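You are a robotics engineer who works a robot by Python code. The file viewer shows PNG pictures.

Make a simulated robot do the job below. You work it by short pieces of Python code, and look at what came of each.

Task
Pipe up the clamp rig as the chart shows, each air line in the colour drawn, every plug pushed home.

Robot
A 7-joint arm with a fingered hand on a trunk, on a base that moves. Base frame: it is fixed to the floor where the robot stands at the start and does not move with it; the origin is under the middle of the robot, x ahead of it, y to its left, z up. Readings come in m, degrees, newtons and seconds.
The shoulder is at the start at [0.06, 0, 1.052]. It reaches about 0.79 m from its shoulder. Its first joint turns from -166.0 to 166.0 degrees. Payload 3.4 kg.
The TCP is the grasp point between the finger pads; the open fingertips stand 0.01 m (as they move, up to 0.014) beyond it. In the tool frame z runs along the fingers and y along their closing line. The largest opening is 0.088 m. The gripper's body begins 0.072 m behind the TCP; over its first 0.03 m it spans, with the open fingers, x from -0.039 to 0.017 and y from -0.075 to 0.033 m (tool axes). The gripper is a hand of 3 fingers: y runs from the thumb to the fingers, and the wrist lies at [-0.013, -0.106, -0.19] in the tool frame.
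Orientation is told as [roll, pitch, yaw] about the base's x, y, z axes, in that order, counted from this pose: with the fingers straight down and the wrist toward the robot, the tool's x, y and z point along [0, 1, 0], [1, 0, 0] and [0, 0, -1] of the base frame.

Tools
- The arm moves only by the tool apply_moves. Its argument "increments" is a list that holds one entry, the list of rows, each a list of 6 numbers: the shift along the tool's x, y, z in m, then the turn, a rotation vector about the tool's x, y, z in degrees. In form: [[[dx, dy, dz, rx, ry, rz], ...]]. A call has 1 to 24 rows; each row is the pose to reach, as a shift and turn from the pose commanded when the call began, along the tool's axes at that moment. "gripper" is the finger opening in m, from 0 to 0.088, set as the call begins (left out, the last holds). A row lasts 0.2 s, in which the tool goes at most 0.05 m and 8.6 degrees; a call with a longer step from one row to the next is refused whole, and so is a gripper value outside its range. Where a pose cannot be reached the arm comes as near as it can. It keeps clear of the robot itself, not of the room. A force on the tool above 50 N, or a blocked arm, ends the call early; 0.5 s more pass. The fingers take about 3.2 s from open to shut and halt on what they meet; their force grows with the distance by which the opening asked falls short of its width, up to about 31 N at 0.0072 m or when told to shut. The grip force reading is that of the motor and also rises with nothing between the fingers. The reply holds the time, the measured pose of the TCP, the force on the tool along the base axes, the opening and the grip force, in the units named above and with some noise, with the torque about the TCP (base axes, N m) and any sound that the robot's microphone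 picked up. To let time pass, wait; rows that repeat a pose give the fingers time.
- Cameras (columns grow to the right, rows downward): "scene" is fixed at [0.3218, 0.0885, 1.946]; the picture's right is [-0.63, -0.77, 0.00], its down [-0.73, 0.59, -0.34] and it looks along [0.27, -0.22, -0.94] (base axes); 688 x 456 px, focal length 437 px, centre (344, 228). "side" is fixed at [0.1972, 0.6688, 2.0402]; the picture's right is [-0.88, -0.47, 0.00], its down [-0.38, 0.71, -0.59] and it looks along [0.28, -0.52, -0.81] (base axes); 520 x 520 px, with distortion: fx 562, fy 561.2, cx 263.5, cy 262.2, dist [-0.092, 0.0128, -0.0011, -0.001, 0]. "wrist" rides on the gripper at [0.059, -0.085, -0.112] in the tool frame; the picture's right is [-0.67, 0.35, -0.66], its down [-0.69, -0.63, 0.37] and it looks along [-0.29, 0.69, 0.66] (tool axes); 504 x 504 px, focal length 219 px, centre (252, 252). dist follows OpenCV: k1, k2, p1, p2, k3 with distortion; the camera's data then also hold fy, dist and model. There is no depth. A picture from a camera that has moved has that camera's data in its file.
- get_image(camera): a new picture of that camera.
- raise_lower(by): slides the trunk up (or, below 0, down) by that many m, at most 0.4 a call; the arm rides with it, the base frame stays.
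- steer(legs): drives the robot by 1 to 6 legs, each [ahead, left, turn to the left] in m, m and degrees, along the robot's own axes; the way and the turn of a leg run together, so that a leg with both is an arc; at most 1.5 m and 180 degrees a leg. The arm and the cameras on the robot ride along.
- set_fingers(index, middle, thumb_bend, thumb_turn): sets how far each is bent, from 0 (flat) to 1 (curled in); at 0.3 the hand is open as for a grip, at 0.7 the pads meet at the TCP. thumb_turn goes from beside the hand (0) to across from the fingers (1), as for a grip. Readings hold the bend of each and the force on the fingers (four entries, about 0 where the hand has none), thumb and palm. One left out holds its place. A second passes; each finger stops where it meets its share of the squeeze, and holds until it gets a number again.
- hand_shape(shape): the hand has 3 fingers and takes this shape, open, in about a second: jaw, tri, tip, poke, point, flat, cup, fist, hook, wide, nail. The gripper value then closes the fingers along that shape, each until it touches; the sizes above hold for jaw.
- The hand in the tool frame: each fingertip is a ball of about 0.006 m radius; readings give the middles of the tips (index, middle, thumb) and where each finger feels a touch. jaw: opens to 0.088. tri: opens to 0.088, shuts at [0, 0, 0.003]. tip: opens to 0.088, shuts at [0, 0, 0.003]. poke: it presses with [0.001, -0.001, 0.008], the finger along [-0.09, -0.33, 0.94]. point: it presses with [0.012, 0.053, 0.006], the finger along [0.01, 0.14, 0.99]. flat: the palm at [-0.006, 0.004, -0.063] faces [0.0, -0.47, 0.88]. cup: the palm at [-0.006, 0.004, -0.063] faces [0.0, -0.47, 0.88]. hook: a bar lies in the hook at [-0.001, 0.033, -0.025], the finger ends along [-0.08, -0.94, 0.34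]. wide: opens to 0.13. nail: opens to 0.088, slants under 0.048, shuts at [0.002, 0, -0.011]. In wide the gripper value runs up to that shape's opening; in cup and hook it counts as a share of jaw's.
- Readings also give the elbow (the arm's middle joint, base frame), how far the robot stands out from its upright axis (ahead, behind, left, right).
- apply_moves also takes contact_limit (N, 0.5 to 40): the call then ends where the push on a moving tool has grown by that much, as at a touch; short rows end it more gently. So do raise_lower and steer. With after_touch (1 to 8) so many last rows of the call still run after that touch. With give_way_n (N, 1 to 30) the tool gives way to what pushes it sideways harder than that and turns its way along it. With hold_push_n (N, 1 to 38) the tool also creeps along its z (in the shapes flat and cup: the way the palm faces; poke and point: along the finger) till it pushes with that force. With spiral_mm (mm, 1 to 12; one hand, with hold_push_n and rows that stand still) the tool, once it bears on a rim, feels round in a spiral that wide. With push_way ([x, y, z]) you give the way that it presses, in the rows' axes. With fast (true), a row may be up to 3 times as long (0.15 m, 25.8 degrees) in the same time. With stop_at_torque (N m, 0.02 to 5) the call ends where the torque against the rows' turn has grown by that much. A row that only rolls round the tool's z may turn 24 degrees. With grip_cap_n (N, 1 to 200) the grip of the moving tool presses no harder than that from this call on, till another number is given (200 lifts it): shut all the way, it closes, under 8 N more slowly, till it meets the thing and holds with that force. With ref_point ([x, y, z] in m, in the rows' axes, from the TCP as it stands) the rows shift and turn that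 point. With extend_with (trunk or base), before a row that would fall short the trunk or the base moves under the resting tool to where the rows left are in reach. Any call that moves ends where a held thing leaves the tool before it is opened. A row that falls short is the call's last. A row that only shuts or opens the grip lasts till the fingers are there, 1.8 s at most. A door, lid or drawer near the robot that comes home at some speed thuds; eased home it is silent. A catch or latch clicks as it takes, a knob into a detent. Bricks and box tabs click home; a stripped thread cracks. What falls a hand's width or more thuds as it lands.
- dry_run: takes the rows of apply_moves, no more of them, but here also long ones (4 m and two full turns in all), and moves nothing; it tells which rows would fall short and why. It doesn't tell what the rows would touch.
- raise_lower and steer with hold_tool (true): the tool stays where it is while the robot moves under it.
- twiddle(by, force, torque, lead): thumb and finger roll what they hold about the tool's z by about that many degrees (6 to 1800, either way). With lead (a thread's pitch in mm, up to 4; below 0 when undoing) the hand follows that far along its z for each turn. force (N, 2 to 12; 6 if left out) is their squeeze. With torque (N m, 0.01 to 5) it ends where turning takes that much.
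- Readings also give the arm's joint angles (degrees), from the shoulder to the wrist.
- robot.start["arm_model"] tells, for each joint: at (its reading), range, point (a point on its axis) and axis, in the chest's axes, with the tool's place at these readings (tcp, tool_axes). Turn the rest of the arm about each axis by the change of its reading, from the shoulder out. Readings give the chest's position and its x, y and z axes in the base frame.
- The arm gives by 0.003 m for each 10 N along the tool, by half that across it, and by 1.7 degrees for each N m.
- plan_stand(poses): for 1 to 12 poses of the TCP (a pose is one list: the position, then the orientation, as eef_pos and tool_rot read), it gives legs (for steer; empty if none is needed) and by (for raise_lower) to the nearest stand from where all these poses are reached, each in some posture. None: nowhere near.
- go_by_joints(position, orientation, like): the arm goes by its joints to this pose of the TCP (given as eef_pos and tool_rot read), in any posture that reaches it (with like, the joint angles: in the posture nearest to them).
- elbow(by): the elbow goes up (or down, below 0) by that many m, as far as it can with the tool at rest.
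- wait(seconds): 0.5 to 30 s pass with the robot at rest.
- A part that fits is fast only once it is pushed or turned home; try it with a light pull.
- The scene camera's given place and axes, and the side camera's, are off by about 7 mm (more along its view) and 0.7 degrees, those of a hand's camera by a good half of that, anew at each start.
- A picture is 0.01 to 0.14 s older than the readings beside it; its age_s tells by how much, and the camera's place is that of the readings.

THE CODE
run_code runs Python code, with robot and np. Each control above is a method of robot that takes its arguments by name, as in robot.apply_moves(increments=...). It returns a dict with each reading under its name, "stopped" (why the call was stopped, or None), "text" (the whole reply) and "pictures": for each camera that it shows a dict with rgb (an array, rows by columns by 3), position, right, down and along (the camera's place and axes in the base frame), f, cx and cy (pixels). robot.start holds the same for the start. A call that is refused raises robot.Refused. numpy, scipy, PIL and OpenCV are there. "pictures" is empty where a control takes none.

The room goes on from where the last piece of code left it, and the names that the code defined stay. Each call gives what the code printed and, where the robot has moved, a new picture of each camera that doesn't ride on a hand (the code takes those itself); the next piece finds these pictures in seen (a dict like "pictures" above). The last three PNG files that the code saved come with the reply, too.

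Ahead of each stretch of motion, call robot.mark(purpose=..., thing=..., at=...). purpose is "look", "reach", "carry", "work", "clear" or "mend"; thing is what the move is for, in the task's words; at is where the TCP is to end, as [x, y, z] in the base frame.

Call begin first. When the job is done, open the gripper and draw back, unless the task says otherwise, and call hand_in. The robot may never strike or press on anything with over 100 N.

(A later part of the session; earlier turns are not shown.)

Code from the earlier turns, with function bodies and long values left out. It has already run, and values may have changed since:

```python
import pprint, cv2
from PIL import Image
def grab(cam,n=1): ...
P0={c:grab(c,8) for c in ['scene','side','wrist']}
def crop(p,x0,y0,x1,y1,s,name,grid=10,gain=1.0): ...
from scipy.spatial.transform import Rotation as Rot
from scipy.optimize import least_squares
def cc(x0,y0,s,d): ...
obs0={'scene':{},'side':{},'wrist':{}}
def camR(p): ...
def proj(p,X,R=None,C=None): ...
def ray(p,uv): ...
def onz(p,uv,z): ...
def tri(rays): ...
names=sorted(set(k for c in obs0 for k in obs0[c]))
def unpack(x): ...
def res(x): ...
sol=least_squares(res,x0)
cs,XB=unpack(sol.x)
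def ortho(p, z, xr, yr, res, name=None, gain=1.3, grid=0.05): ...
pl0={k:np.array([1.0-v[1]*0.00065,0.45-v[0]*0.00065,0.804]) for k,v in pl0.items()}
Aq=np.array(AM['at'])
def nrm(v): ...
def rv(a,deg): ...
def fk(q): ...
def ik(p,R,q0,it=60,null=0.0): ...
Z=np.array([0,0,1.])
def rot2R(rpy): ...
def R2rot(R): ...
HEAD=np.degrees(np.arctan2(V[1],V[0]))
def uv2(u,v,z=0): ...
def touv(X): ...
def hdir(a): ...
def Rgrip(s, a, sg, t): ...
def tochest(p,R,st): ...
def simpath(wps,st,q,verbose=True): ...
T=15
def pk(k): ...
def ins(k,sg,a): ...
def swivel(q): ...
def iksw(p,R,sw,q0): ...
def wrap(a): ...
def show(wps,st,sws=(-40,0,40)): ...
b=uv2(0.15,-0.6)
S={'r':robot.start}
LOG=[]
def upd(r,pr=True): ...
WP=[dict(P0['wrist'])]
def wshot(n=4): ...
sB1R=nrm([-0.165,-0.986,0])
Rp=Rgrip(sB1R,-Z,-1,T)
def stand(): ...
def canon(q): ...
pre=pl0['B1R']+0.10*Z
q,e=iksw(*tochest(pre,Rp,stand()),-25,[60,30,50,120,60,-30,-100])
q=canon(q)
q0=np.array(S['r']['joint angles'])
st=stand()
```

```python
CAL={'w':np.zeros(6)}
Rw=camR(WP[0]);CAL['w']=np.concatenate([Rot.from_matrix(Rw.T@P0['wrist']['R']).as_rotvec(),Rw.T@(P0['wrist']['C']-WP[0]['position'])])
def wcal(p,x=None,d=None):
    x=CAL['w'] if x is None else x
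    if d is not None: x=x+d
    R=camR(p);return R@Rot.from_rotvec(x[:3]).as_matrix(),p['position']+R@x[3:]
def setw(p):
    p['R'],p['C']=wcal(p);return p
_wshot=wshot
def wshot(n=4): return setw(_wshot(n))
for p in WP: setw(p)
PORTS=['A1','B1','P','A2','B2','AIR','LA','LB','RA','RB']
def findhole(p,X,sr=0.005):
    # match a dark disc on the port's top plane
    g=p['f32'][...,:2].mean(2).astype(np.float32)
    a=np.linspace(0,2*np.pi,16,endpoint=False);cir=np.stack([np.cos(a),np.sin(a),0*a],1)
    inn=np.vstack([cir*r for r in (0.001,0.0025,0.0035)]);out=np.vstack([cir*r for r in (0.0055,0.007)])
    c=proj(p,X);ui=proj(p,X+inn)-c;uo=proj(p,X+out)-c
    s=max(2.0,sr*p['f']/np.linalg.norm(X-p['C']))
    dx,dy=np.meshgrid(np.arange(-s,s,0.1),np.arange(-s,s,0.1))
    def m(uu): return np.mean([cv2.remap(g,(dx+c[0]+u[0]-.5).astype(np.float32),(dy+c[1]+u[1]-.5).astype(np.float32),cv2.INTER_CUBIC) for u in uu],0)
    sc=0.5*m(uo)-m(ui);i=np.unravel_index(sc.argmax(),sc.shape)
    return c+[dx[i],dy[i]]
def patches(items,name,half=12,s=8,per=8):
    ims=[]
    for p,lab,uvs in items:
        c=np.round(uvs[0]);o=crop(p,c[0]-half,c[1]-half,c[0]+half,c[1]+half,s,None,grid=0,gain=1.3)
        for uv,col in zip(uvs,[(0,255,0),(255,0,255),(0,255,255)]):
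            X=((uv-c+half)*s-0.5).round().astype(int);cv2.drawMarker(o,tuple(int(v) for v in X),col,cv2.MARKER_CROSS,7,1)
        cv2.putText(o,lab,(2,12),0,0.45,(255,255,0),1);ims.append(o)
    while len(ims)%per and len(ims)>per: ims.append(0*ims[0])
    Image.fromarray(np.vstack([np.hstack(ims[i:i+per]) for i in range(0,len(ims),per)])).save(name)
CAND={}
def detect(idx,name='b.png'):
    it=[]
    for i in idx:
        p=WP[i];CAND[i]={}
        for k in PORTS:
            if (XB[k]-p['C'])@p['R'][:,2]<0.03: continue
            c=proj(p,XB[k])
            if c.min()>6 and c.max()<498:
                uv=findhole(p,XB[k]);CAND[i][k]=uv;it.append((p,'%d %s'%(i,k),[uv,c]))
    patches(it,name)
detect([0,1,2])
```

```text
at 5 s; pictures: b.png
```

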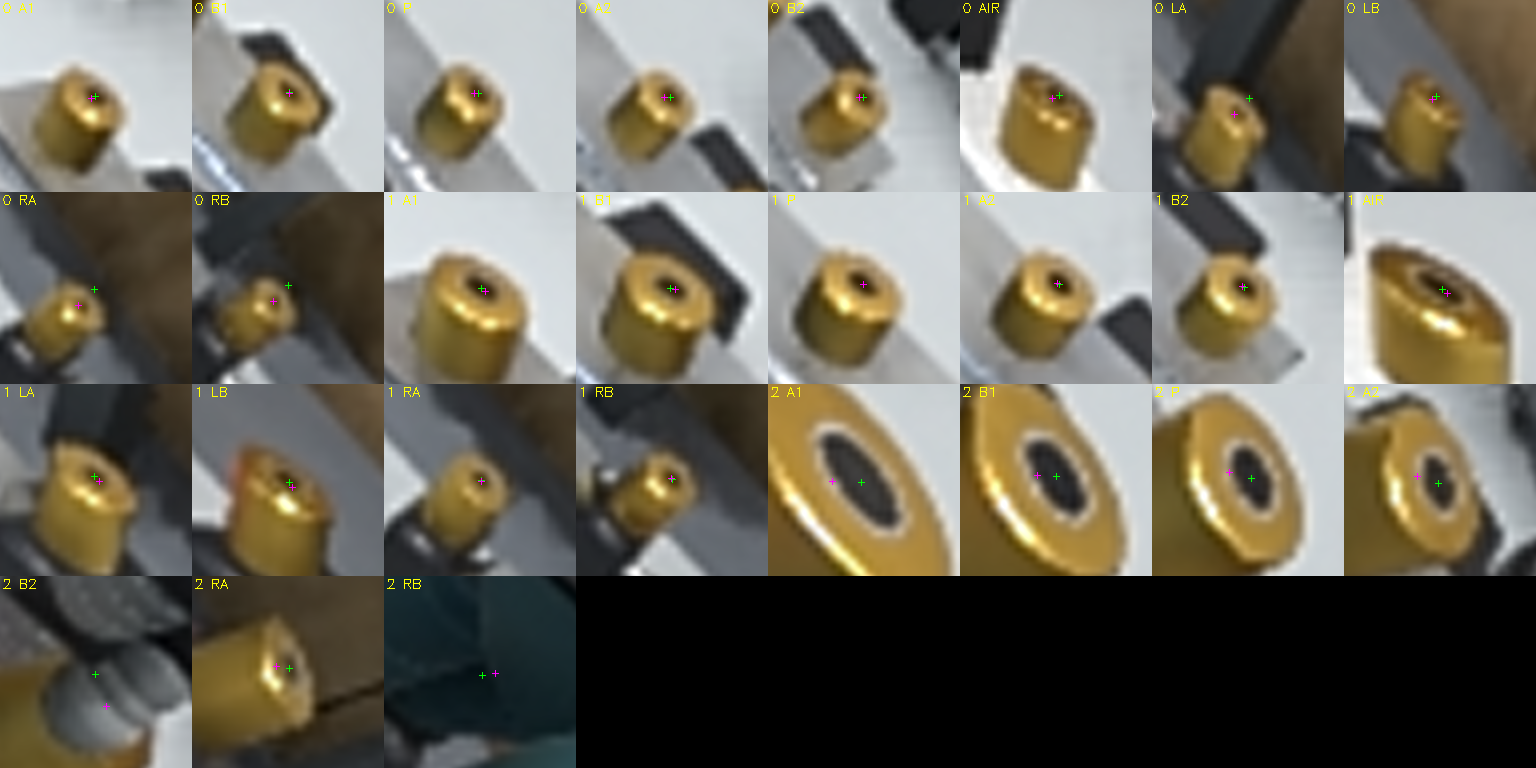

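```python
OW={0:dict(obs0['wrist'])}
OW[0].update({k:v for k,v in CAND[0].items() if k not in('LA','RA','RB')})
OW[1]=dict(CAND[1]);OW[2]={k:v for k,v in CAND[2].items() if k not in('B2','RB')}
OW[2].update(cc(0,0,3,dict(sNR=(879,1121),hBR=(1033,643))))
for c in ('scene','side'):
    for k in PORTS:
        uv=findhole(P0[c],XB[k],0.002)
        if np.linalg.norm(uv-obs0[c][k])<0.6: obs0[c][k]=uv
TIPOBS=[]  # (picture index, tool point, uv, sigma)
ZOBS=[]
def BA(pr=True):
    global XB
    idx=sorted(OW);n=len(names)
    def un(x):
        cs={c:(Rot.from_rotvec(x[6*i:6*i+3]).as_matrix()@camR(P0[c]),P0[c]['position']+x[6*i+3:6*i+6]) for i,c in enumerate(['scene','side'])}
        return cs,x[12:18],{k:x[18+3*j:21+3*j] for j,k in enumerate(names)},x[18+3*n:].reshape(-1,6)
    def rr(p,o,X,RC):
        ks=list(o);sg=np.array([0.7 if k[0] in'cth' else (0.35 if k[0]=='s' else 0.2) for k in ks])[:,None]
        return ((proj(p,np.array([X[k] for k in ks]),*RC)-np.array([o[k] for k in ks]))/sg).ravel()
    def f(x):
        cs,w,X,D=un(x);r=[]
        for i in range(3):
            g=0.55 if i==2 else 1
            r+=[x[6*i:6*i+3]/np.radians(0.55*g),x[6*i+3:6*i+6]/(0.006*g)]
        for c in cs: r.append(rr(P0[c],obs0[c],X,cs[c]))
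        for i,d in zip(idx,D):
            r+=[d[:3]/np.radians(0.08),d[3:]/0.0004,rr(WP[i],OW[i],X,wcal(WP[i],w,d))]
        for i,t,uv,sg in TIPOBS:
            p=WP[i];r.append((proj(p,p['tp']+p['tR']@t,*wcal(p,w))-uv)/sg)
        for g in (['A1','B1','P','A2','B2'],['LA','LB','RA','RB'],['sFL','sFR','sNL','sNR'],['cFL','cFR','cNL','cNR'],['tFL','tFR','tNR']):
            z=np.array([X[k][2] for k in g]); r.append((z-z.mean())/0.0002)
        for k,ax,v,sg in ZOBS: r.append([(X[k][ax]-v)/sg])
        return np.concatenate(r)
    x0=np.concatenate([CAL.get('x',sol.x[:12]),CAL['w']]+[XB[k] for k in names]+[np.zeros(6*len(idx))])
    s=least_squares(f,x0,loss='soft_l1',f_scale=2,x_scale=0.001);cs,w,XB,D=un(s.x);CAL['x']=s.x[:12];CAL['w']=w
    for c in cs: P0[c]['R'],P0[c]['C']=cs[c]
    for p in WP: setw(p)
    sd=np.sqrt(np.diag(np.linalg.inv(s.jac.T@s.jac)))
    print('cost',s.cost,'dof',len(s.fun)-len(x0),'w',np.degrees(w[:3]),w[3:],'sd',sd[15:18],'A1 sd',sd[18:21])
    if pr:
        for k in PORTS+['cNL','tNR']: print(k,XB[k])
BA()
PROF=[(0.028,0.003),(0.027,0.004),(0.015,0.004),(0.015,0.0078),(0.0,0.0078),(-0.010,0.0075),(-0.020,0.0045)]
def drawplug(o,p,x0,y0,s,c,d,col=(0,255,0)):
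    d=nrm(d);a=nrm(np.cross(d,c-p['C']));b=np.cross(d,a);th=np.linspace(0,2*np.pi,24)
    P=lambda X:((proj(p,np.array(X))-[x0,y0])*s-0.5).round().astype(np.int32)
    for sgn in(1,-1): cv2.polylines(o,[P([c+d*l+sgn*a*r for l,r in PROF])],False,col,1,cv2.LINE_AA)
    for l,r in (PROF[0],PROF[3],PROF[4],PROF[6]): cv2.polylines(o,[P([c+d*l+r*(a*np.cos(t)+b*np.sin(t)) for t in th])],False,col,1,cv2.LINE_AA)
def view(p,c,d=None,half=0.04,size=500,tips=True,pts=(),gain=1.4):
    uv=proj(p,c);h=half*p['f']/((c-p['C'])@p['R'][:,2]);s=size/(2*h);x0,y0=uv-h
    o=crop(p,x0,y0,x0+2*h+1,y0+2*h+1,s,None,grid=0,gain=gain)[:size,:size].copy()
    if d is not None: drawplug(o,p,x0,y0,s,c,d)
    if tips and 'tips' in p:
        for t in p['tips']:
            X=p['tp']+p['tR']@t;q=(proj(p,X)-[x0,y0])*s;r=0.006*p['f']/((X-p['C'])@p['R'][:,2])*s
            cv2.circle(o,(int(q[0]),int(q[1])),int(r),(255,0,255),1,cv2.LINE_AA)
    for X in pts:
        q=(proj(p,X)-[x0,y0])*s;cv2.drawMarker(o,(int(q[0]),int(q[1])),(0,255,255),cv2.MARKER_CROSS,9,1)
    VW.append((p,x0,y0,s));return o
VW=[]
def sheet(ims,name='a.png',per=3):
    while len(ims)%per and len(ims)>per: ims.append(0*ims[0])
    Image.fromarray(np.vstack([np.hstack(ims[i:i+per]) for i in range(0,len(ims),per)])).save(name)
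c=onz(WP[2],np.array([494,908])/3,XB['tNR'][2]+0.007);print(c)
sheet([view(p,c,sB1R) for p in (P0['scene'],P0['side'],WP[0],WP[1],WP[2])]+[view(WP[2],WP[2]['tp']+WP[2]['tR']@[0,-0.01,0],half=0.055)])
```

```text
cost 36.150454610515915 dof 114 w [0.4823 0.1145 0.0573] [-0.0023 -0.0008 -0.0027] sd [0.0026 0.0026 0.0025] A1 sd [0.003  0.0025 0.0026]
A1 [ 0.702  -0.0488  0.8671]
B1 [ 0.6938 -0.0978  0.8671]
P [ 0.6837 -0.157   0.867 ]
A2 [ 0.6737 -0.216   0.867 ]
B2 [ 0.6658 -0.2652  0.867 ]
AIR [0.7344 0.146  0.8675]
LA [0.8653 0.0222 0.8715]
LB [0.8833 0.1261 0.8715]
RA [ 0.8169 -0.267   0.8715]
RB [ 0.7995 -0.3714  0.8715]
cNL [0.7062 0.3033 0.8034]
tNR [ 0.2798 -0.5815  0.7983]
[ 0.5653 -0.1955  0.8053]
at 5 s; pictures: a.png
```

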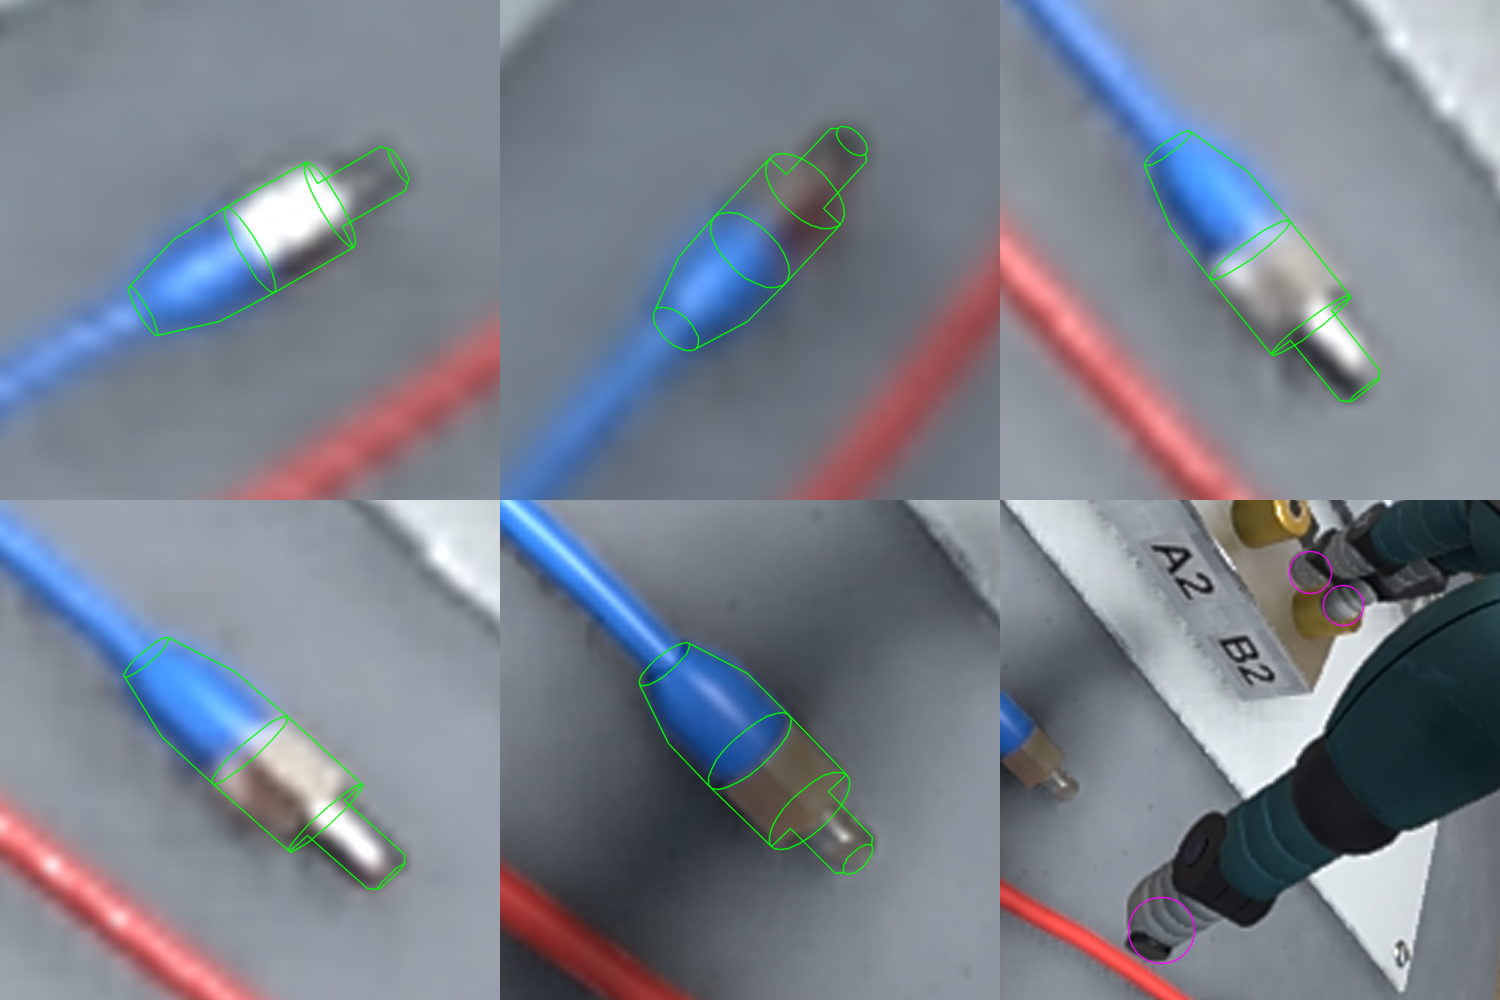

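```python
from scipy.interpolate import BSpline
S['cp']=pre.copy();S['cR']=Rp.copy()
def mkpath(wps,v=0.04,w=7.5,nmin=2,p0=None,Rs=None):
    # smooth B-spline using wps as control poses, eased at both ends
    p0=S['cp'] if p0 is None else p0;Rs=S['cR'] if Rs is None else Rs
    C=np.array([np.zeros(6)]+[np.concatenate([p-p0,np.degrees(Rot.from_matrix(R@Rs.T).as_rotvec())]) for p,R in wps])
    n=len(C);k=min(2,n-1);t=np.concatenate([[0]*k,np.linspace(0,1,n-k+1),[1]*k])
    D=BSpline(t,C,k)(np.linspace(0,1,400));d=np.diff(D,axis=0)
    L=np.concatenate([[0],np.cumsum(np.maximum(np.linalg.norm(d[:,:3],axis=1)/v,np.linalg.norm(d[:,3:],axis=1)/w)+1e-9)])
    N=nmin
    while True:
        i=np.arange(N);sp=np.minimum(1,np.minimum((i+0.8)/2.2,(N-1-i+0.7)/2.5))
        if sp.sum()>=L[-1]: break
        N+=1
    s=np.cumsum(sp)/sp.sum()*L[-1];Q=np.stack([np.interp(s,L,D[:,j]) for j in range(6)],1)
    return [(p0+q[:3],Rot.from_rotvec(np.radians(q[3:])).as_matrix()@Rs) for q in Q]
def torows(path):
    return [[float(x) for x in np.concatenate([S['cR'].T@(p-S['cp']),np.degrees(Rot.from_matrix(S['cR'].T@R).as_rotvec())])] for p,R in path]
def run(path,pr=True,**kw):
    for i in range(0,len(path),24):
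        pa=path[i:i+24]
        r=upd(robot.apply_moves(increments=[torows(pa)],**kw),pr)
        if r['stopped'] or 'hold_push_n' in kw or 'give_way_n' in kw or np.linalg.norm(S['p']-pa[-1][0])>0.008:
            S['cp'],S['cR']=S['p'].copy(),S['R'].copy();break
        S['cp'],S['cR']=pa[-1][0].copy(),pa[-1][1].copy()
    return r
def go(wps,v=0.04,w=7.5,nmin=2,**kw): return run(mkpath(wps,v,w,nmin),**kw)
def dry(wps):
    pa=mkpath(wps);n=len(pa)
    if n>24: pa=[pa[int(i)] for i in np.linspace(0,n-1,24).round()]
    print(n,'rows:',robot.dry_run(increments=[torows(pa)])['text'])
ZT=0.7995
cB1R=onz(WP[2],np.array([494,908])/3,ZT+0.007)
GT=np.array([-0.002,0,0.005])
pg=cB1R-0.0005*sB1R-Rp@GT;print(cB1R,pg)
go([(pg+0.022*Z,Rp)],nmin=9,gripper=0.03)
w=wshot();detect([len(WP)-1])
sheet([view(w,cB1R,sB1R,size=900,half=0.05)])
```

```text
[ 0.5649 -0.1949  0.8065] [ 0.5655 -0.1912  0.8108]
eef_pos: [0.5654, -0.1918, 0.8315] | contact_force: [-0.9, 0.7, 0.1] | torque: [0.01, -0.02, -0.03] | grip_width: 0.031 | gripper_force: 0.1 | bend: [0.57, 0.57, 0.55, 1.0] | finger forces: [0.0, 0.1, 0.0, 0.1, 0.0, 0.1] | fingertips: [[0.0053, 0.0209, 0.0032], [-0.0095, 0.0201, 0.003], [-0.0004, -0.0213, 0.0022]] | joint angles: [72.8, 41.0, 58.2, 128.5, 56.2, -28.5, -101.9] | elbow: [0.2438, -0.1737, 1.2352] | joints allow a turn about the tool's z of: [330.0, -10.0] | chest position: [0.1321, 0.0167, 1.051] | rot [-14.8, 0.0, -9.4] | t 7.1 | stopped None
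at 7 s; pictures: scene, side, b.png, a.png
```

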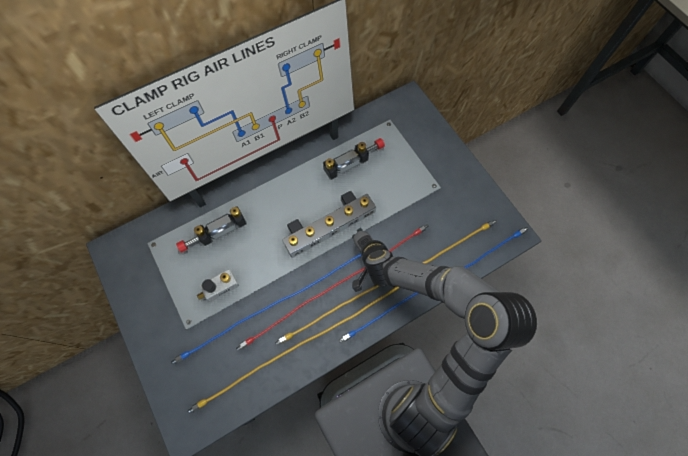

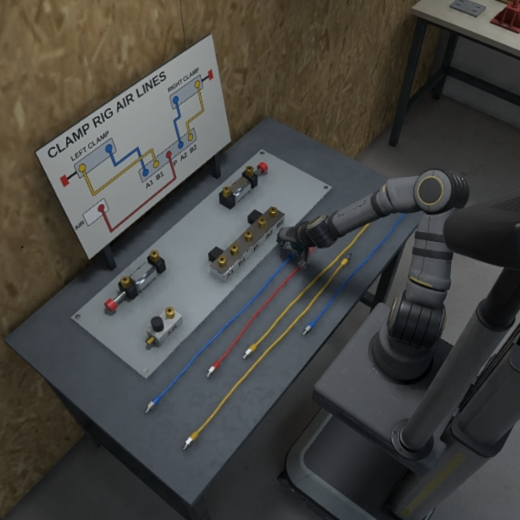

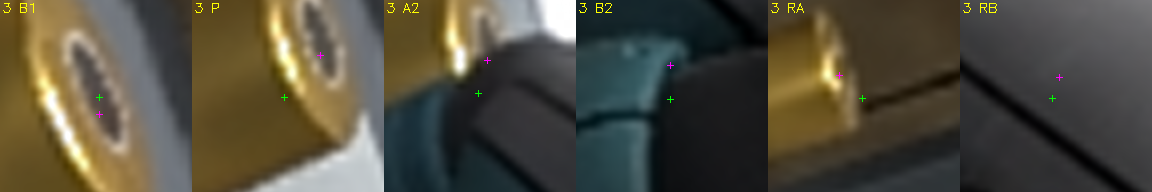

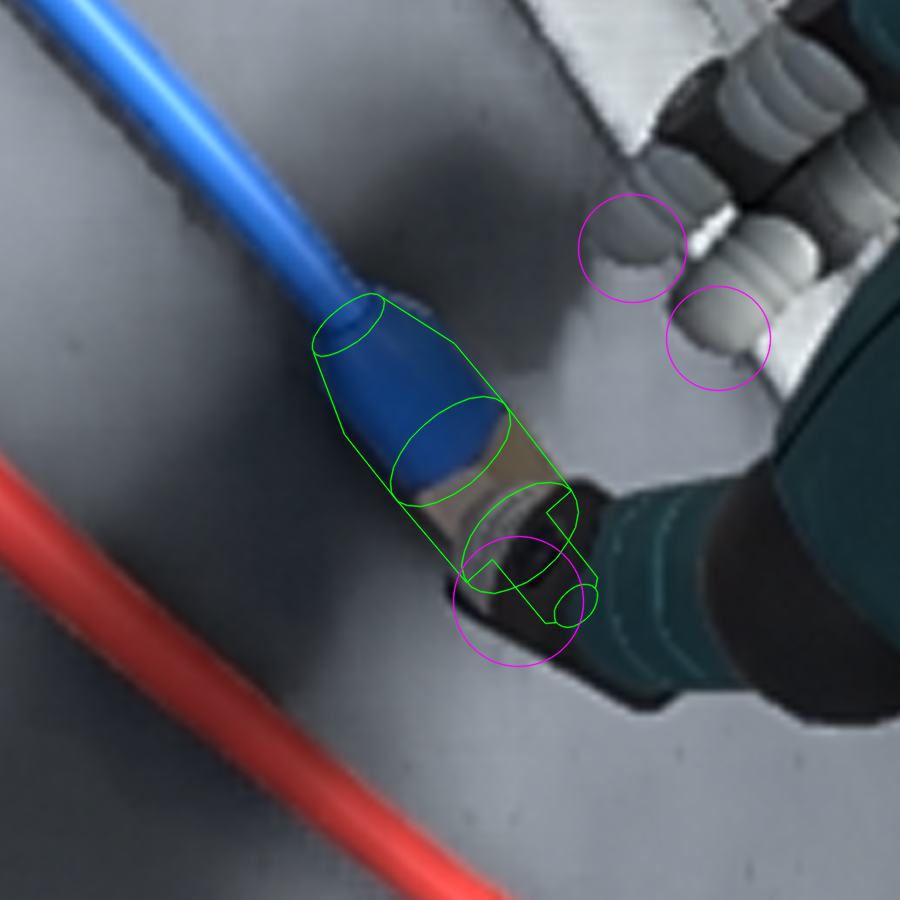

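```python
w2=wshot();print(w['position'],w2['position'],w['age_s'],w2['age_s'])
print(S['R'].T@(w2['position']-S['p']), WP[2]['tR'].T@(WP[2]['position']-WP[2]['tp']))
sheet([view(w2,cB1R,sB1R,size=800,half=0.07),view(WP[2],WP[2]['tp']+WP[2]['tR']@[0,0.04,0],half=0.03,size=800)])
r=robot.get_image(camera='wrist');print({k:v for k,v in r.items() if k!='pictures'})
print(robot.dry_run(increments=[[[0,0,0,0,0,0]]])['text'])
```

```text
[ 0.4956 -0.092   0.9271] [ 0.4956 -0.092   0.9271] 0.052 0.052
[ 0.0598 -0.0852 -0.1147] [ 0.0581 -0.0852 -0.1118]
{'stopped': None, 'text': 'taken', 'taken': ''}
every row is in reach
fingertips at the last pose, as now bent (base frame): [[0.587, -0.191, 0.829], [0.584, -0.204, 0.832], [0.545, -0.188, 0.831]]
at 7 s; pictures: scene, side, a.png
```

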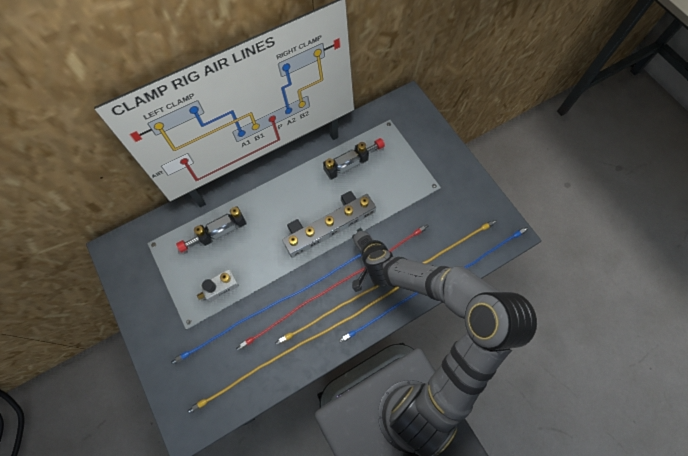

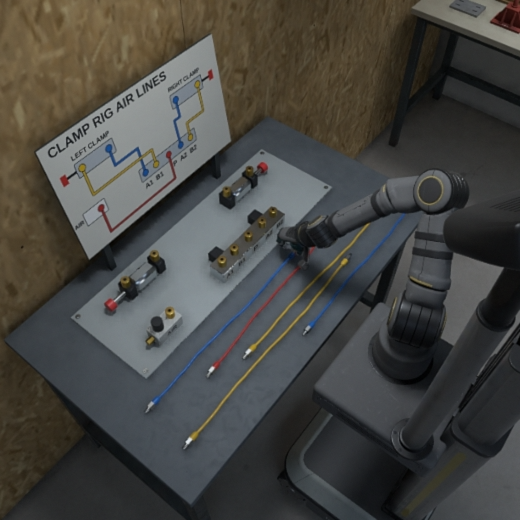

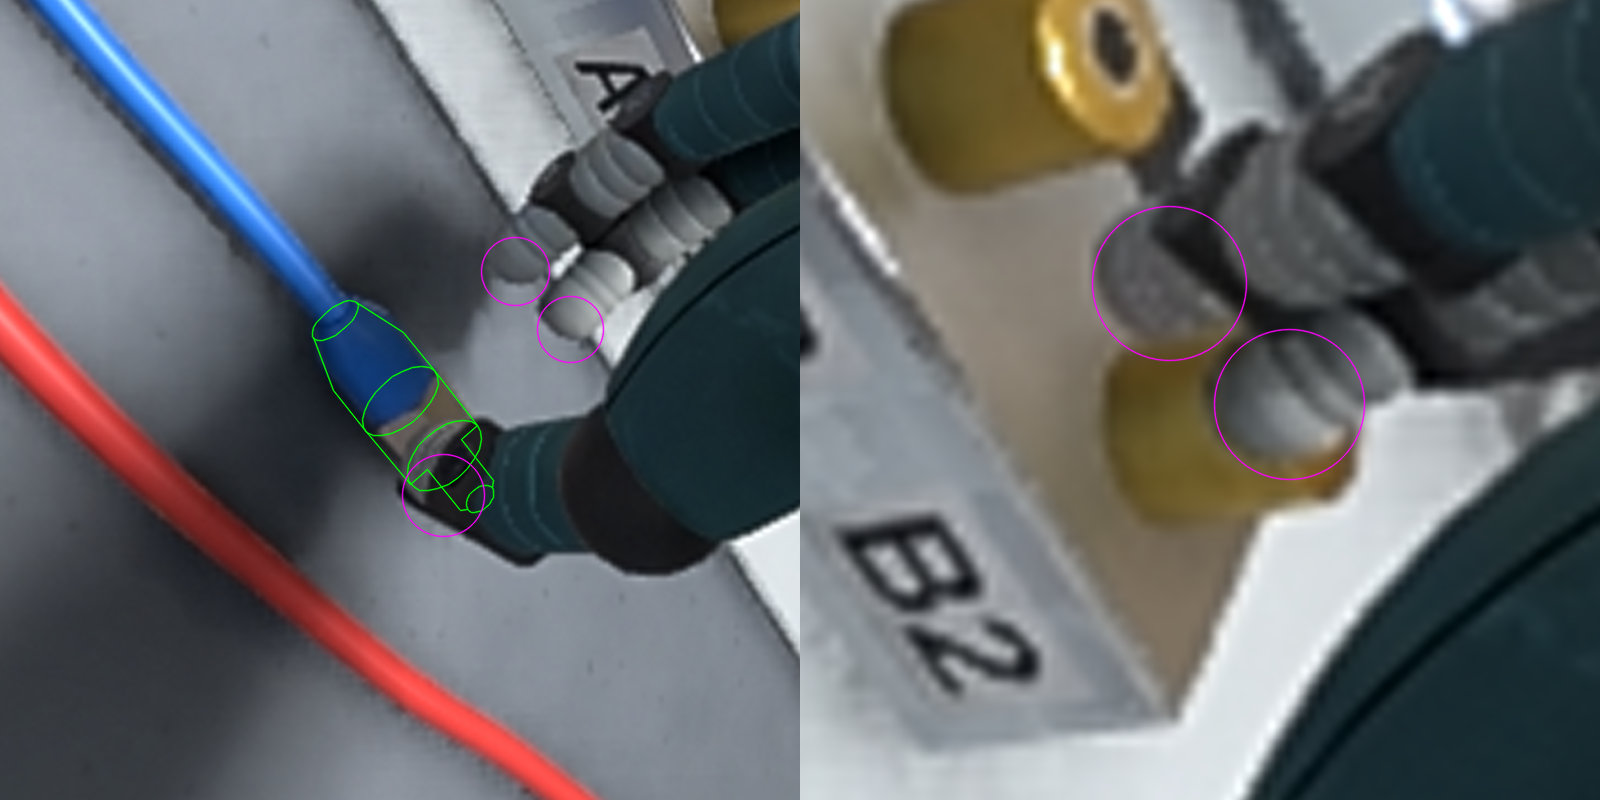

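```python
WP.pop()
CT=np.array([0.059,-0.085,-0.112])
RCT=Rot.from_matrix([p['tR'].T@camR(p) for p in WP]).mean().as_matrix();print(RCT.T)
def setw(p):
    p['R'],p['C']=wcal(p)
    if 'tp0' not in p: p['tp0'],p['tR0']=p['tp'],p['tR']
    p['tR']=camR(p)@RCT.T;p['tp']=p['position']-p['tR']@CT;return p
for p in WP: setw(p);print(p['tp']-p['tp0'],np.degrees(Rot.from_matrix(p['tR']@p['tR0'].T).as_rotvec()))
GT=np.array([-0.002,0,0.0035])
pg=cB1R-0.0005*sB1R-Rp@GT
zs=[0.828,0.823,0.819,0.816,0.814,0.813,0.812,0.811,0.810,0.809,0.808,0.807,0.806,0.805]
r=run([(np.array([pg[0],pg[1],z]),Rp) for z in zs],contact_limit=2.0)
w=wshot();print(w['tp'])
sheet([view(w,cB1R,sB1R,size=900,half=0.05)])
```

```text
[[-0.6698  0.3497 -0.655 ]
 [-0.6859 -0.6293  0.3654]
 [-0.2844  0.694   0.6614]]
[0.0008 0.     0.0008] [-0.0018 -0.0044 -0.1222]
[-0.0013 -0.0001  0.0025] [-0.022   0.156   0.1721]
[-0.     -0.0008  0.0001] [ 0.0446 -0.1428  0.0382]
[0.     0.0013 0.0024] [-0.021  -0.0167 -0.0495]
eef_pos: [0.5658, -0.1911, 0.8115] | contact_force: [0.6, 0.2, 0.8] | torque: [0.0, -0.02, 0.01] | grip_width: 0.031 | gripper_force: 0.0 | bend: [0.57, 0.57, 0.55, 1.0] | finger forces: [1.1, 0.1, 0.0, 0.1, 0.0, 0.1] | fingertips: [[0.0053, 0.0209, 0.0032], [-0.0095, 0.0201, 0.003], [-0.0004, -0.0213, 0.0022]] | touch: [[0.008, 0.0219, 0.0101], -, -] | joint angles: [72.0, 46.8, 56.9, 128.0, 50.2, -32.1, -99.7] | elbow: [0.2484, -0.1889, 1.2158] | joints allow a turn about the tool's z of: [320.0, -20.0] | chest position: [0.132, 0.0167, 1.0509] | stopped in row 10: the force on the tool changed by as much as was asked; the commanded pose now lies on the row's line, as far along as the tool got | rot [-14.8, -0.1, -9.4] | t 9.5 | stopped stopped in row 10: the force on the tool changed by as much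 as was asked; the commanded pose now lies on the row's line, as far along as the tool got
[ 0.5649 -0.191   0.8126]
at 10 s; pictures: scene, side, a.png
```

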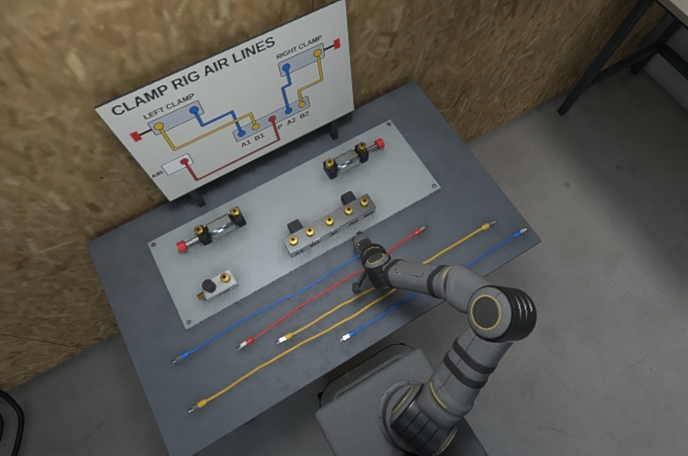

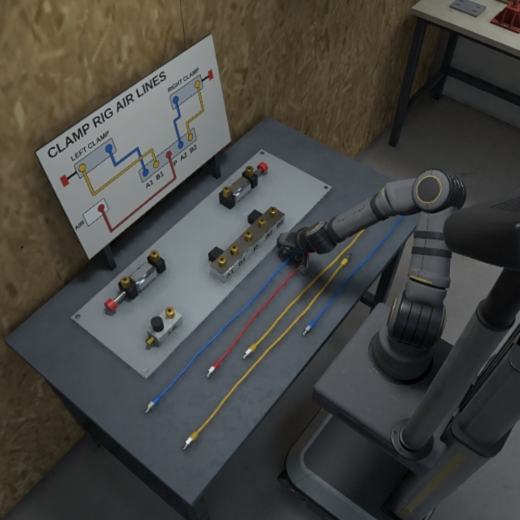

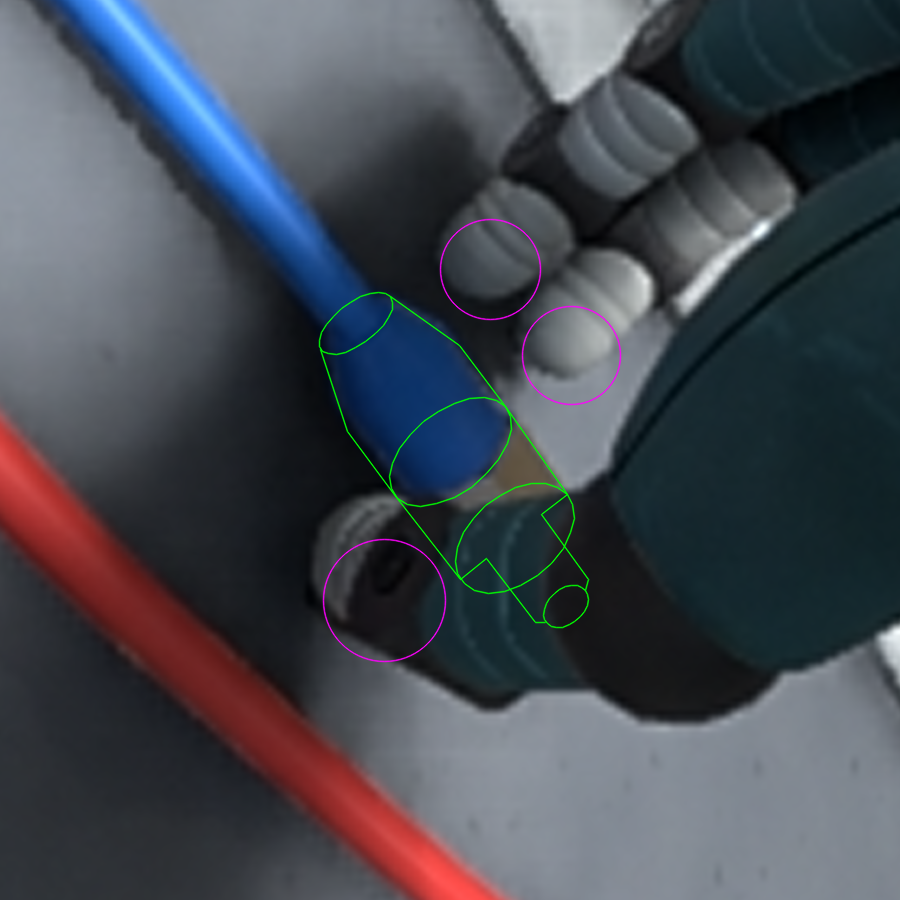

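```python
iw_touch=len(WP)-1
p_,x0_,y0_,s_=VW[-1]
TIPOBS+= [(iw_touch,w['tips'][0],np.array([x0_,y0_])+np.array([490,250])/s_,1.5),(iw_touch,w['tips'][1],np.array([x0_,y0_])+np.array([570,331])/s_,1.5)]
S['cp']=np.array([pg[0],pg[1],S['p'][2]]);S['cR']=Rp.copy()
r=run([(S['cp'],S['cR'])],gripper=0.0)
wa=wshot()
robot.mark(purpose='carry',thing='blue air line plug to port A1',at=[float(v) for v in XB['A1']+0.04*Z])
if r['grip_width']>0.008:
    r=go([(S['cp']+0.05*Z,Rp)],v=0.015)
wb=wshot()
cin=wa['tR'].T@(cB1R-wa['tp']);din=wa['tR'].T@sB1R;print(cin,din)
sheet([view(x,x['tp']+x['tR']@cin,x['tR']@din,size=750,half=0.05) for x in (wa,wb)])
```

```text
eef_pos: [0.5661, -0.1915, 0.8128] | contact_force: [0.3, -0.1, 4.1] | mean force: [0.57, 0.12, 2.8] | torque: [-0.02, -0.02, -0.03] | grip_width: 0.0064 | gripper_force: 12.6 | bend: [0.66, 0.68, 0.65, 1.0] | finger forces: [8.7, 4.1, 0.0, 0.1, 11.9, 0.0] | fingertips: [[0.0062, 0.0092, 0.0045], [-0.0095, 0.008, 0.0032], [-0.0006, -0.013, 0.0032]] | touch: [[0.0058, 0.0059, 0.0044], [-0.0099, 0.0047, 0.0072], [0.0, -0.0094, 0.0044]] | joint angles: [72.1, 46.4, 56.9, 127.9, 50.6, -31.8, -99.9] | elbow: [0.2487, -0.1883, 1.2168] | joints allow a turn about the tool's z of: [320.0, -20.0] | chest position: [0.1319, 0.0168, 1.051] | rot [-14.8, -0.1, -9.4] | t 11.3 | stopped None
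[-0.0022  0.001   0.0079] [-0.9664 -0.0012  0.2572]
at 11 s; pictures: scene, side, a.png
```

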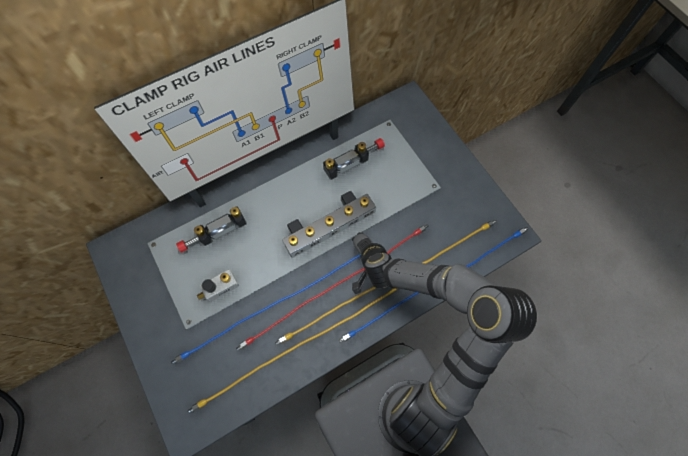

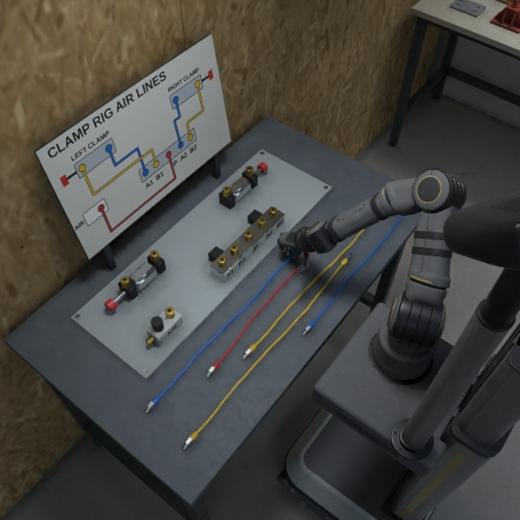

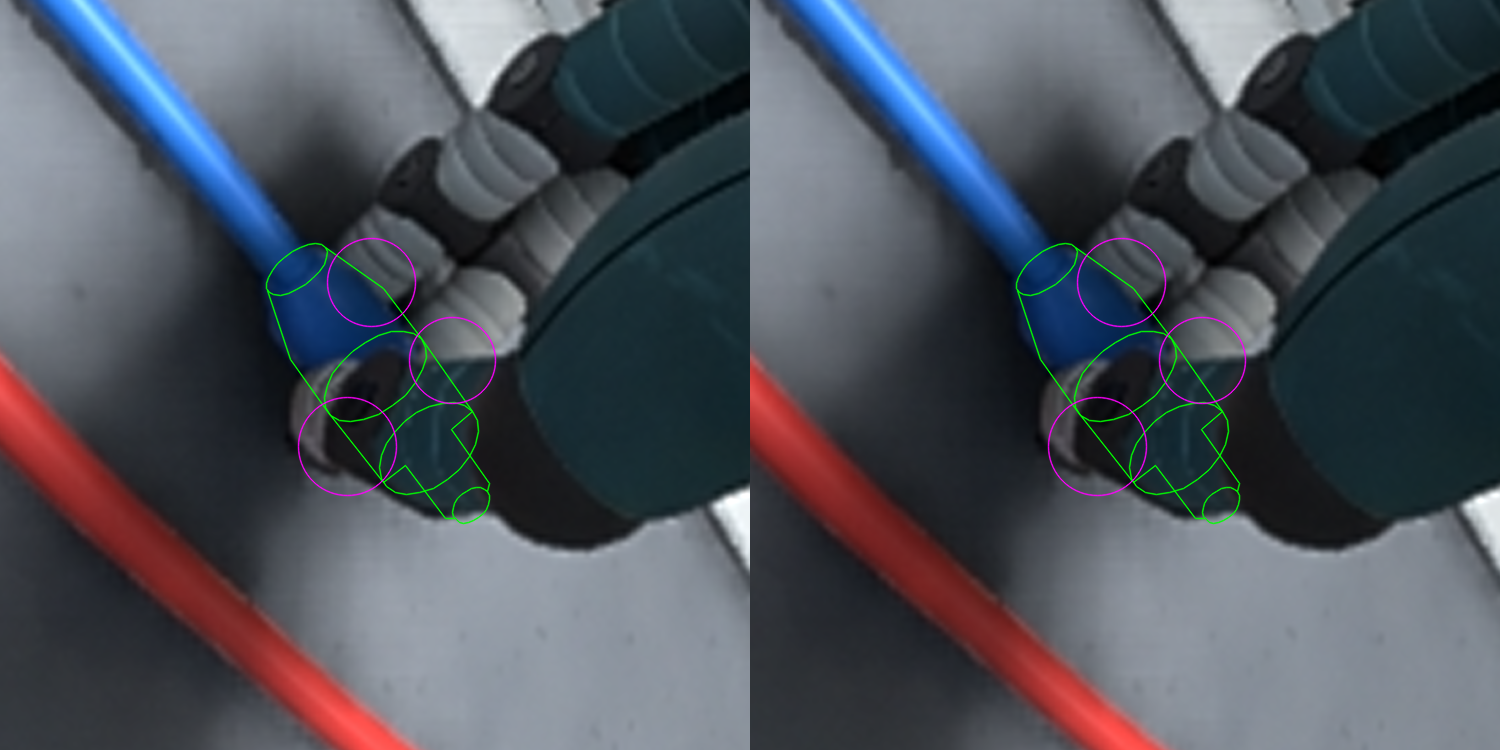

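```python
r=go([(S['cp']+0.05*Z,Rp)],v=0.015)
wb=wshot()
cin=np.array([-0.002,-0.002,0.006])
sheet([view(x,x['tp']+x['tR']@cin,x['tR']@din,size=750,half=0.05) for x in (wa,wb)])
crop(wb,0,0,504,504,2,'b.png',grid=0,gain=1.2);
```

```text
eef_pos: [0.5646, -0.1912, 0.8495] | contact_force: [0.3, -0.1, -0.7] | torque: [0.04, -0.03, -0.02] | grip_width: 0.0 | gripper_force: 15.5 | bend: [0.7, 0.71, 0.7, 1.0] | finger forces: [0.0, 0.0, 0.1, 0.0, 0.1, 0.1] | fingertips: [[0.0053, 0.0027, 0.0043], [-0.0094, 0.0027, 0.0033], [-0.0008, -0.0059, 0.0036]] | joint angles: [74.0, 36.3, 59.8, 129.0, 62.1, -25.7, -104.9] | elbow: [0.2399, -0.1598, 1.2486] | joints allow a turn about the tool's z of: [340.0, -10.0] | chest position: [0.132, 0.0167, 1.0508] | stopped in row 5: the held thing left the tool; the commanded pose is now the measured one | rot [-14.8, 0.0, -9.4] | t 12.5 | stopped stopped in row 5: the held thing left the tool; the commanded pose is now the measured one
at 13 s; pictures: scene, side, a.png, b.png
```

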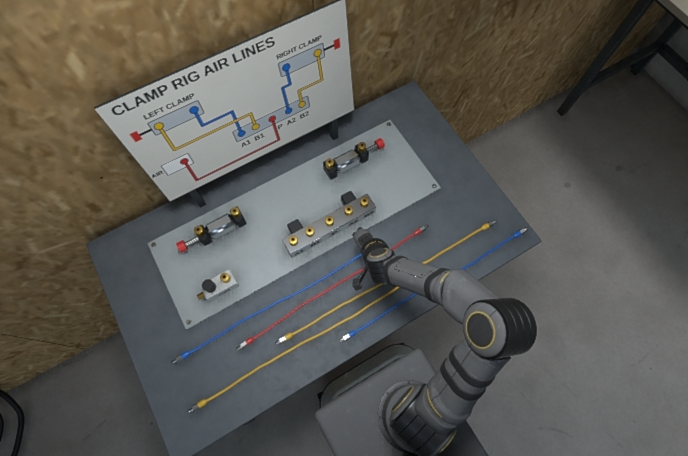

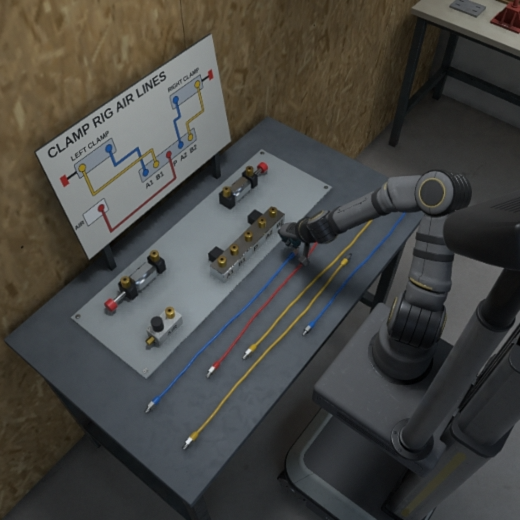

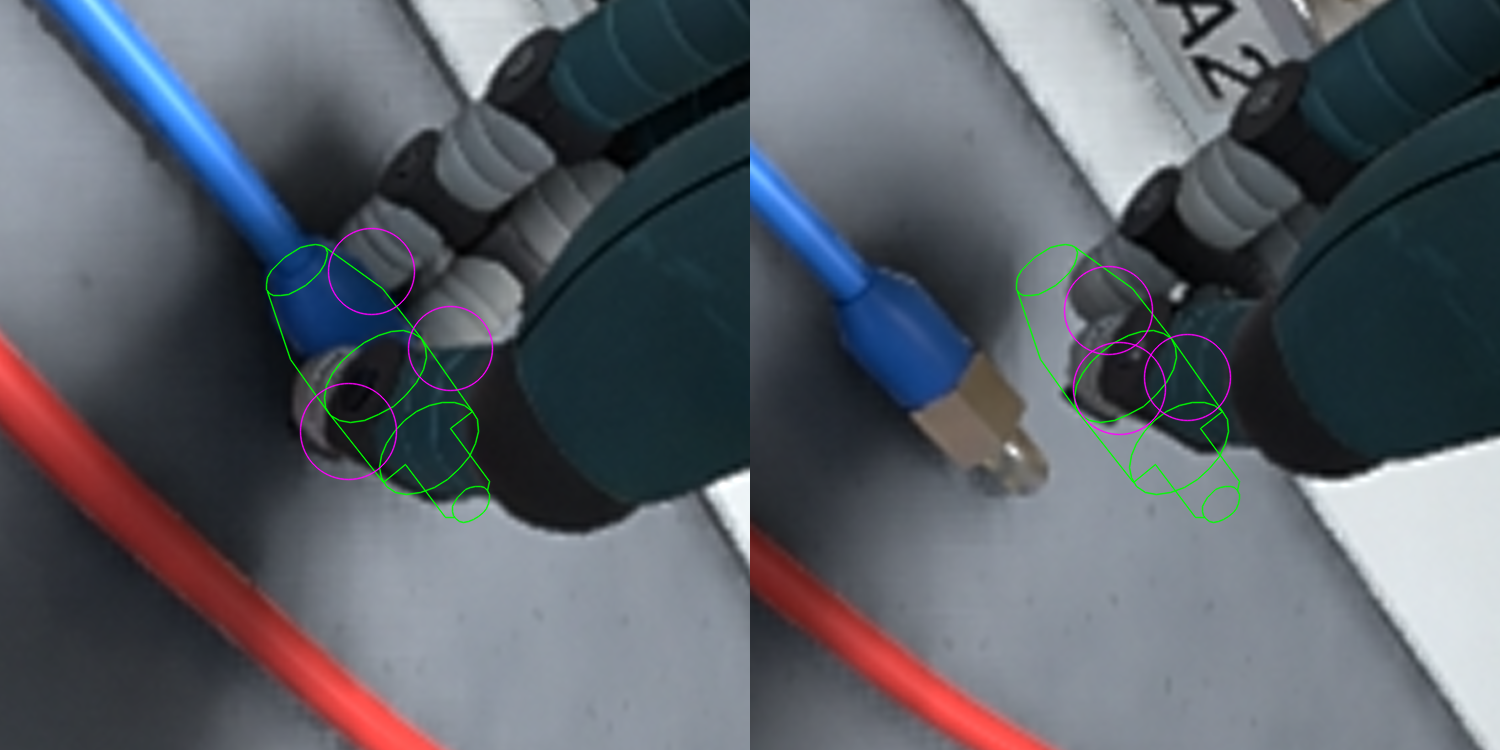

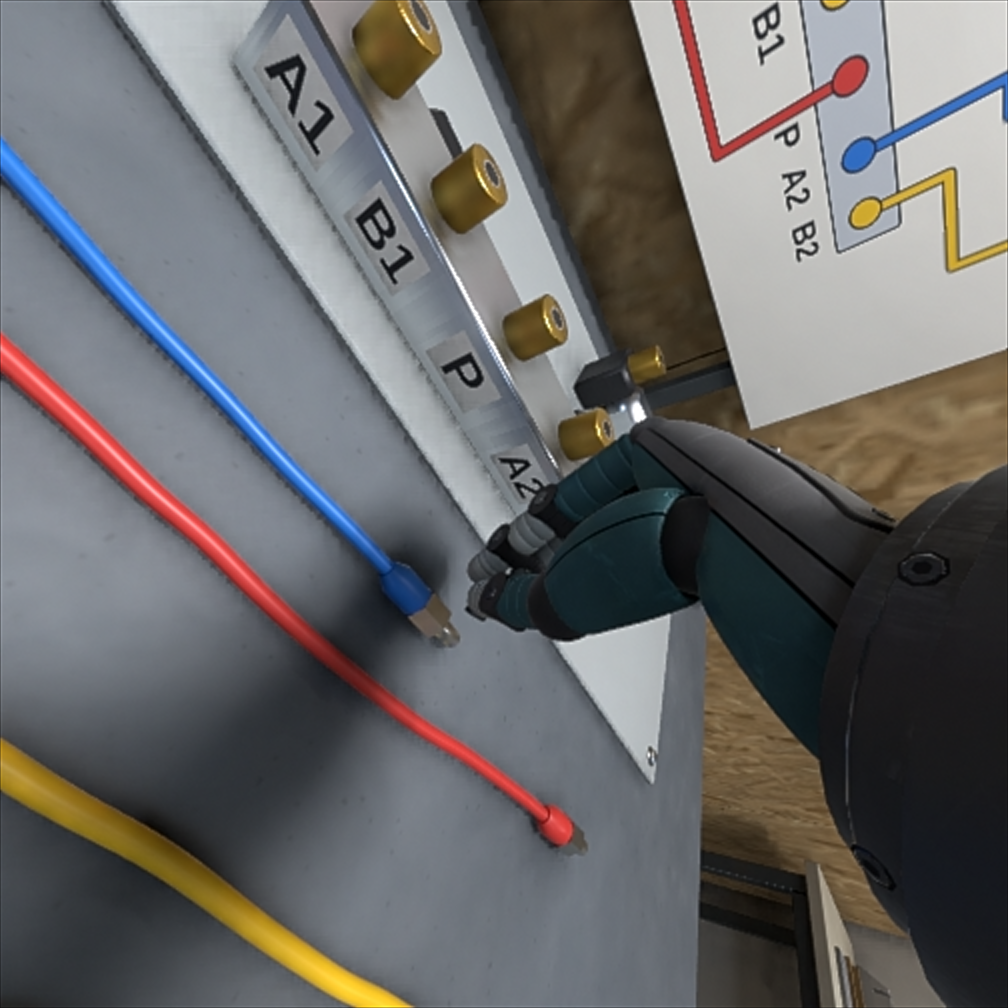

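```python
p_,x0_,y0_,s_=VW[-1]
def px(i,X,Y):
    p,x0,y0,s=VW[i];return np.array([x0+X/s,y0+Y/s])
a_=onz(wb,px(-1,857-750,288),0.8068);b_=onz(wb,px(-1,1027-750,477),0.8068)
sB1R=nrm(b_-a_);cB1R=a_+(b_-a_)*20/47;print(a_,b_,np.linalg.norm(b_-a_),cB1R,sB1R)
robot.mark(purpose='mend',thing='blue air line, right plug',at=[float(v) for v in cB1R+0.003*Z])
upd(robot.hand_shape(shape='nail'))
Rp=Rgrip(sB1R,-Z,-1,15)
go([(cB1R-Rp@[0.002,0,0]+0.022*Z,Rp)],nmin=9,gripper=0.026)
w=wshot()
sheet([view(wb,cB1R,sB1R,size=750,half=0.05),view(w,cB1R,sB1R,size=750,half=0.05)])
crop(w,150,170,400,400,5,'b.png',grid=0,gain=1.8);
```

```text
[ 0.5693 -0.1769  0.8068] [ 0.563  -0.2225  0.8068] 0.046124693607969725 [ 0.5666 -0.1963  0.8068] [-0.1375 -0.9905  0.    ]
eef_pos: [0.5648, -0.1909, 0.8496] | contact_force: [0.4, 0.7, 0.2] | torque: [0.0, -0.02, 0.01] | grip_width: 0.0806 | gripper_force: 0.1 | bend: [0.33, 0.92, 0.32, 0.98] | finger forces: [0.1, 0.0, 0.0, 0.0, 0.0, 0.0] | fingertips: [[0.0011, 0.0452, 0.0027], [-0.008, -0.0042, -0.0368], [-0.0003, -0.0452, 0.0028]] | joint angles: [73.9, 36.4, 59.9, 129.0, 62.1, -25.8, -104.8] | elbow: [0.2399, -0.1598, 1.2486] | chest position: [0.1321, 0.0167, 1.0508] | rot [-14.8, 0.0, -9.4] | t 13.4 | stopped None
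eef_pos: [0.5665, -0.1982, 0.8291] | contact_force: [-0.3, -0.1, 0.2] | torque: [-0.01, 0.02, -0.02] | grip_width: 0.0267 | gripper_force: 0.0 | bend: [0.69, 0.93, 0.5, 1.0] | finger forces: [0.1, 0.1, 0.0, 0.0, 0.0, 0.0] | fingertips: [[0.002, 0.019, -0.0107], [-0.0078, -0.0032, -0.0391], [0.0007, -0.02, -0.0109]] | joint angles: [73.3, 41.6, 57.2, 127.5, 54.9, -26.4, -103.4] | elbow: [0.2419, -0.1748, 1.234] | joints allow a turn about the tool's z of: [330.0, -10.0] | chest position: [0.1321, 0.0166, 1.0508] | rot [-14.8, -0.1, -7.7] | t 15.7 | stopped None
at 16 s; pictures: scene, side, a.png, b.png
```

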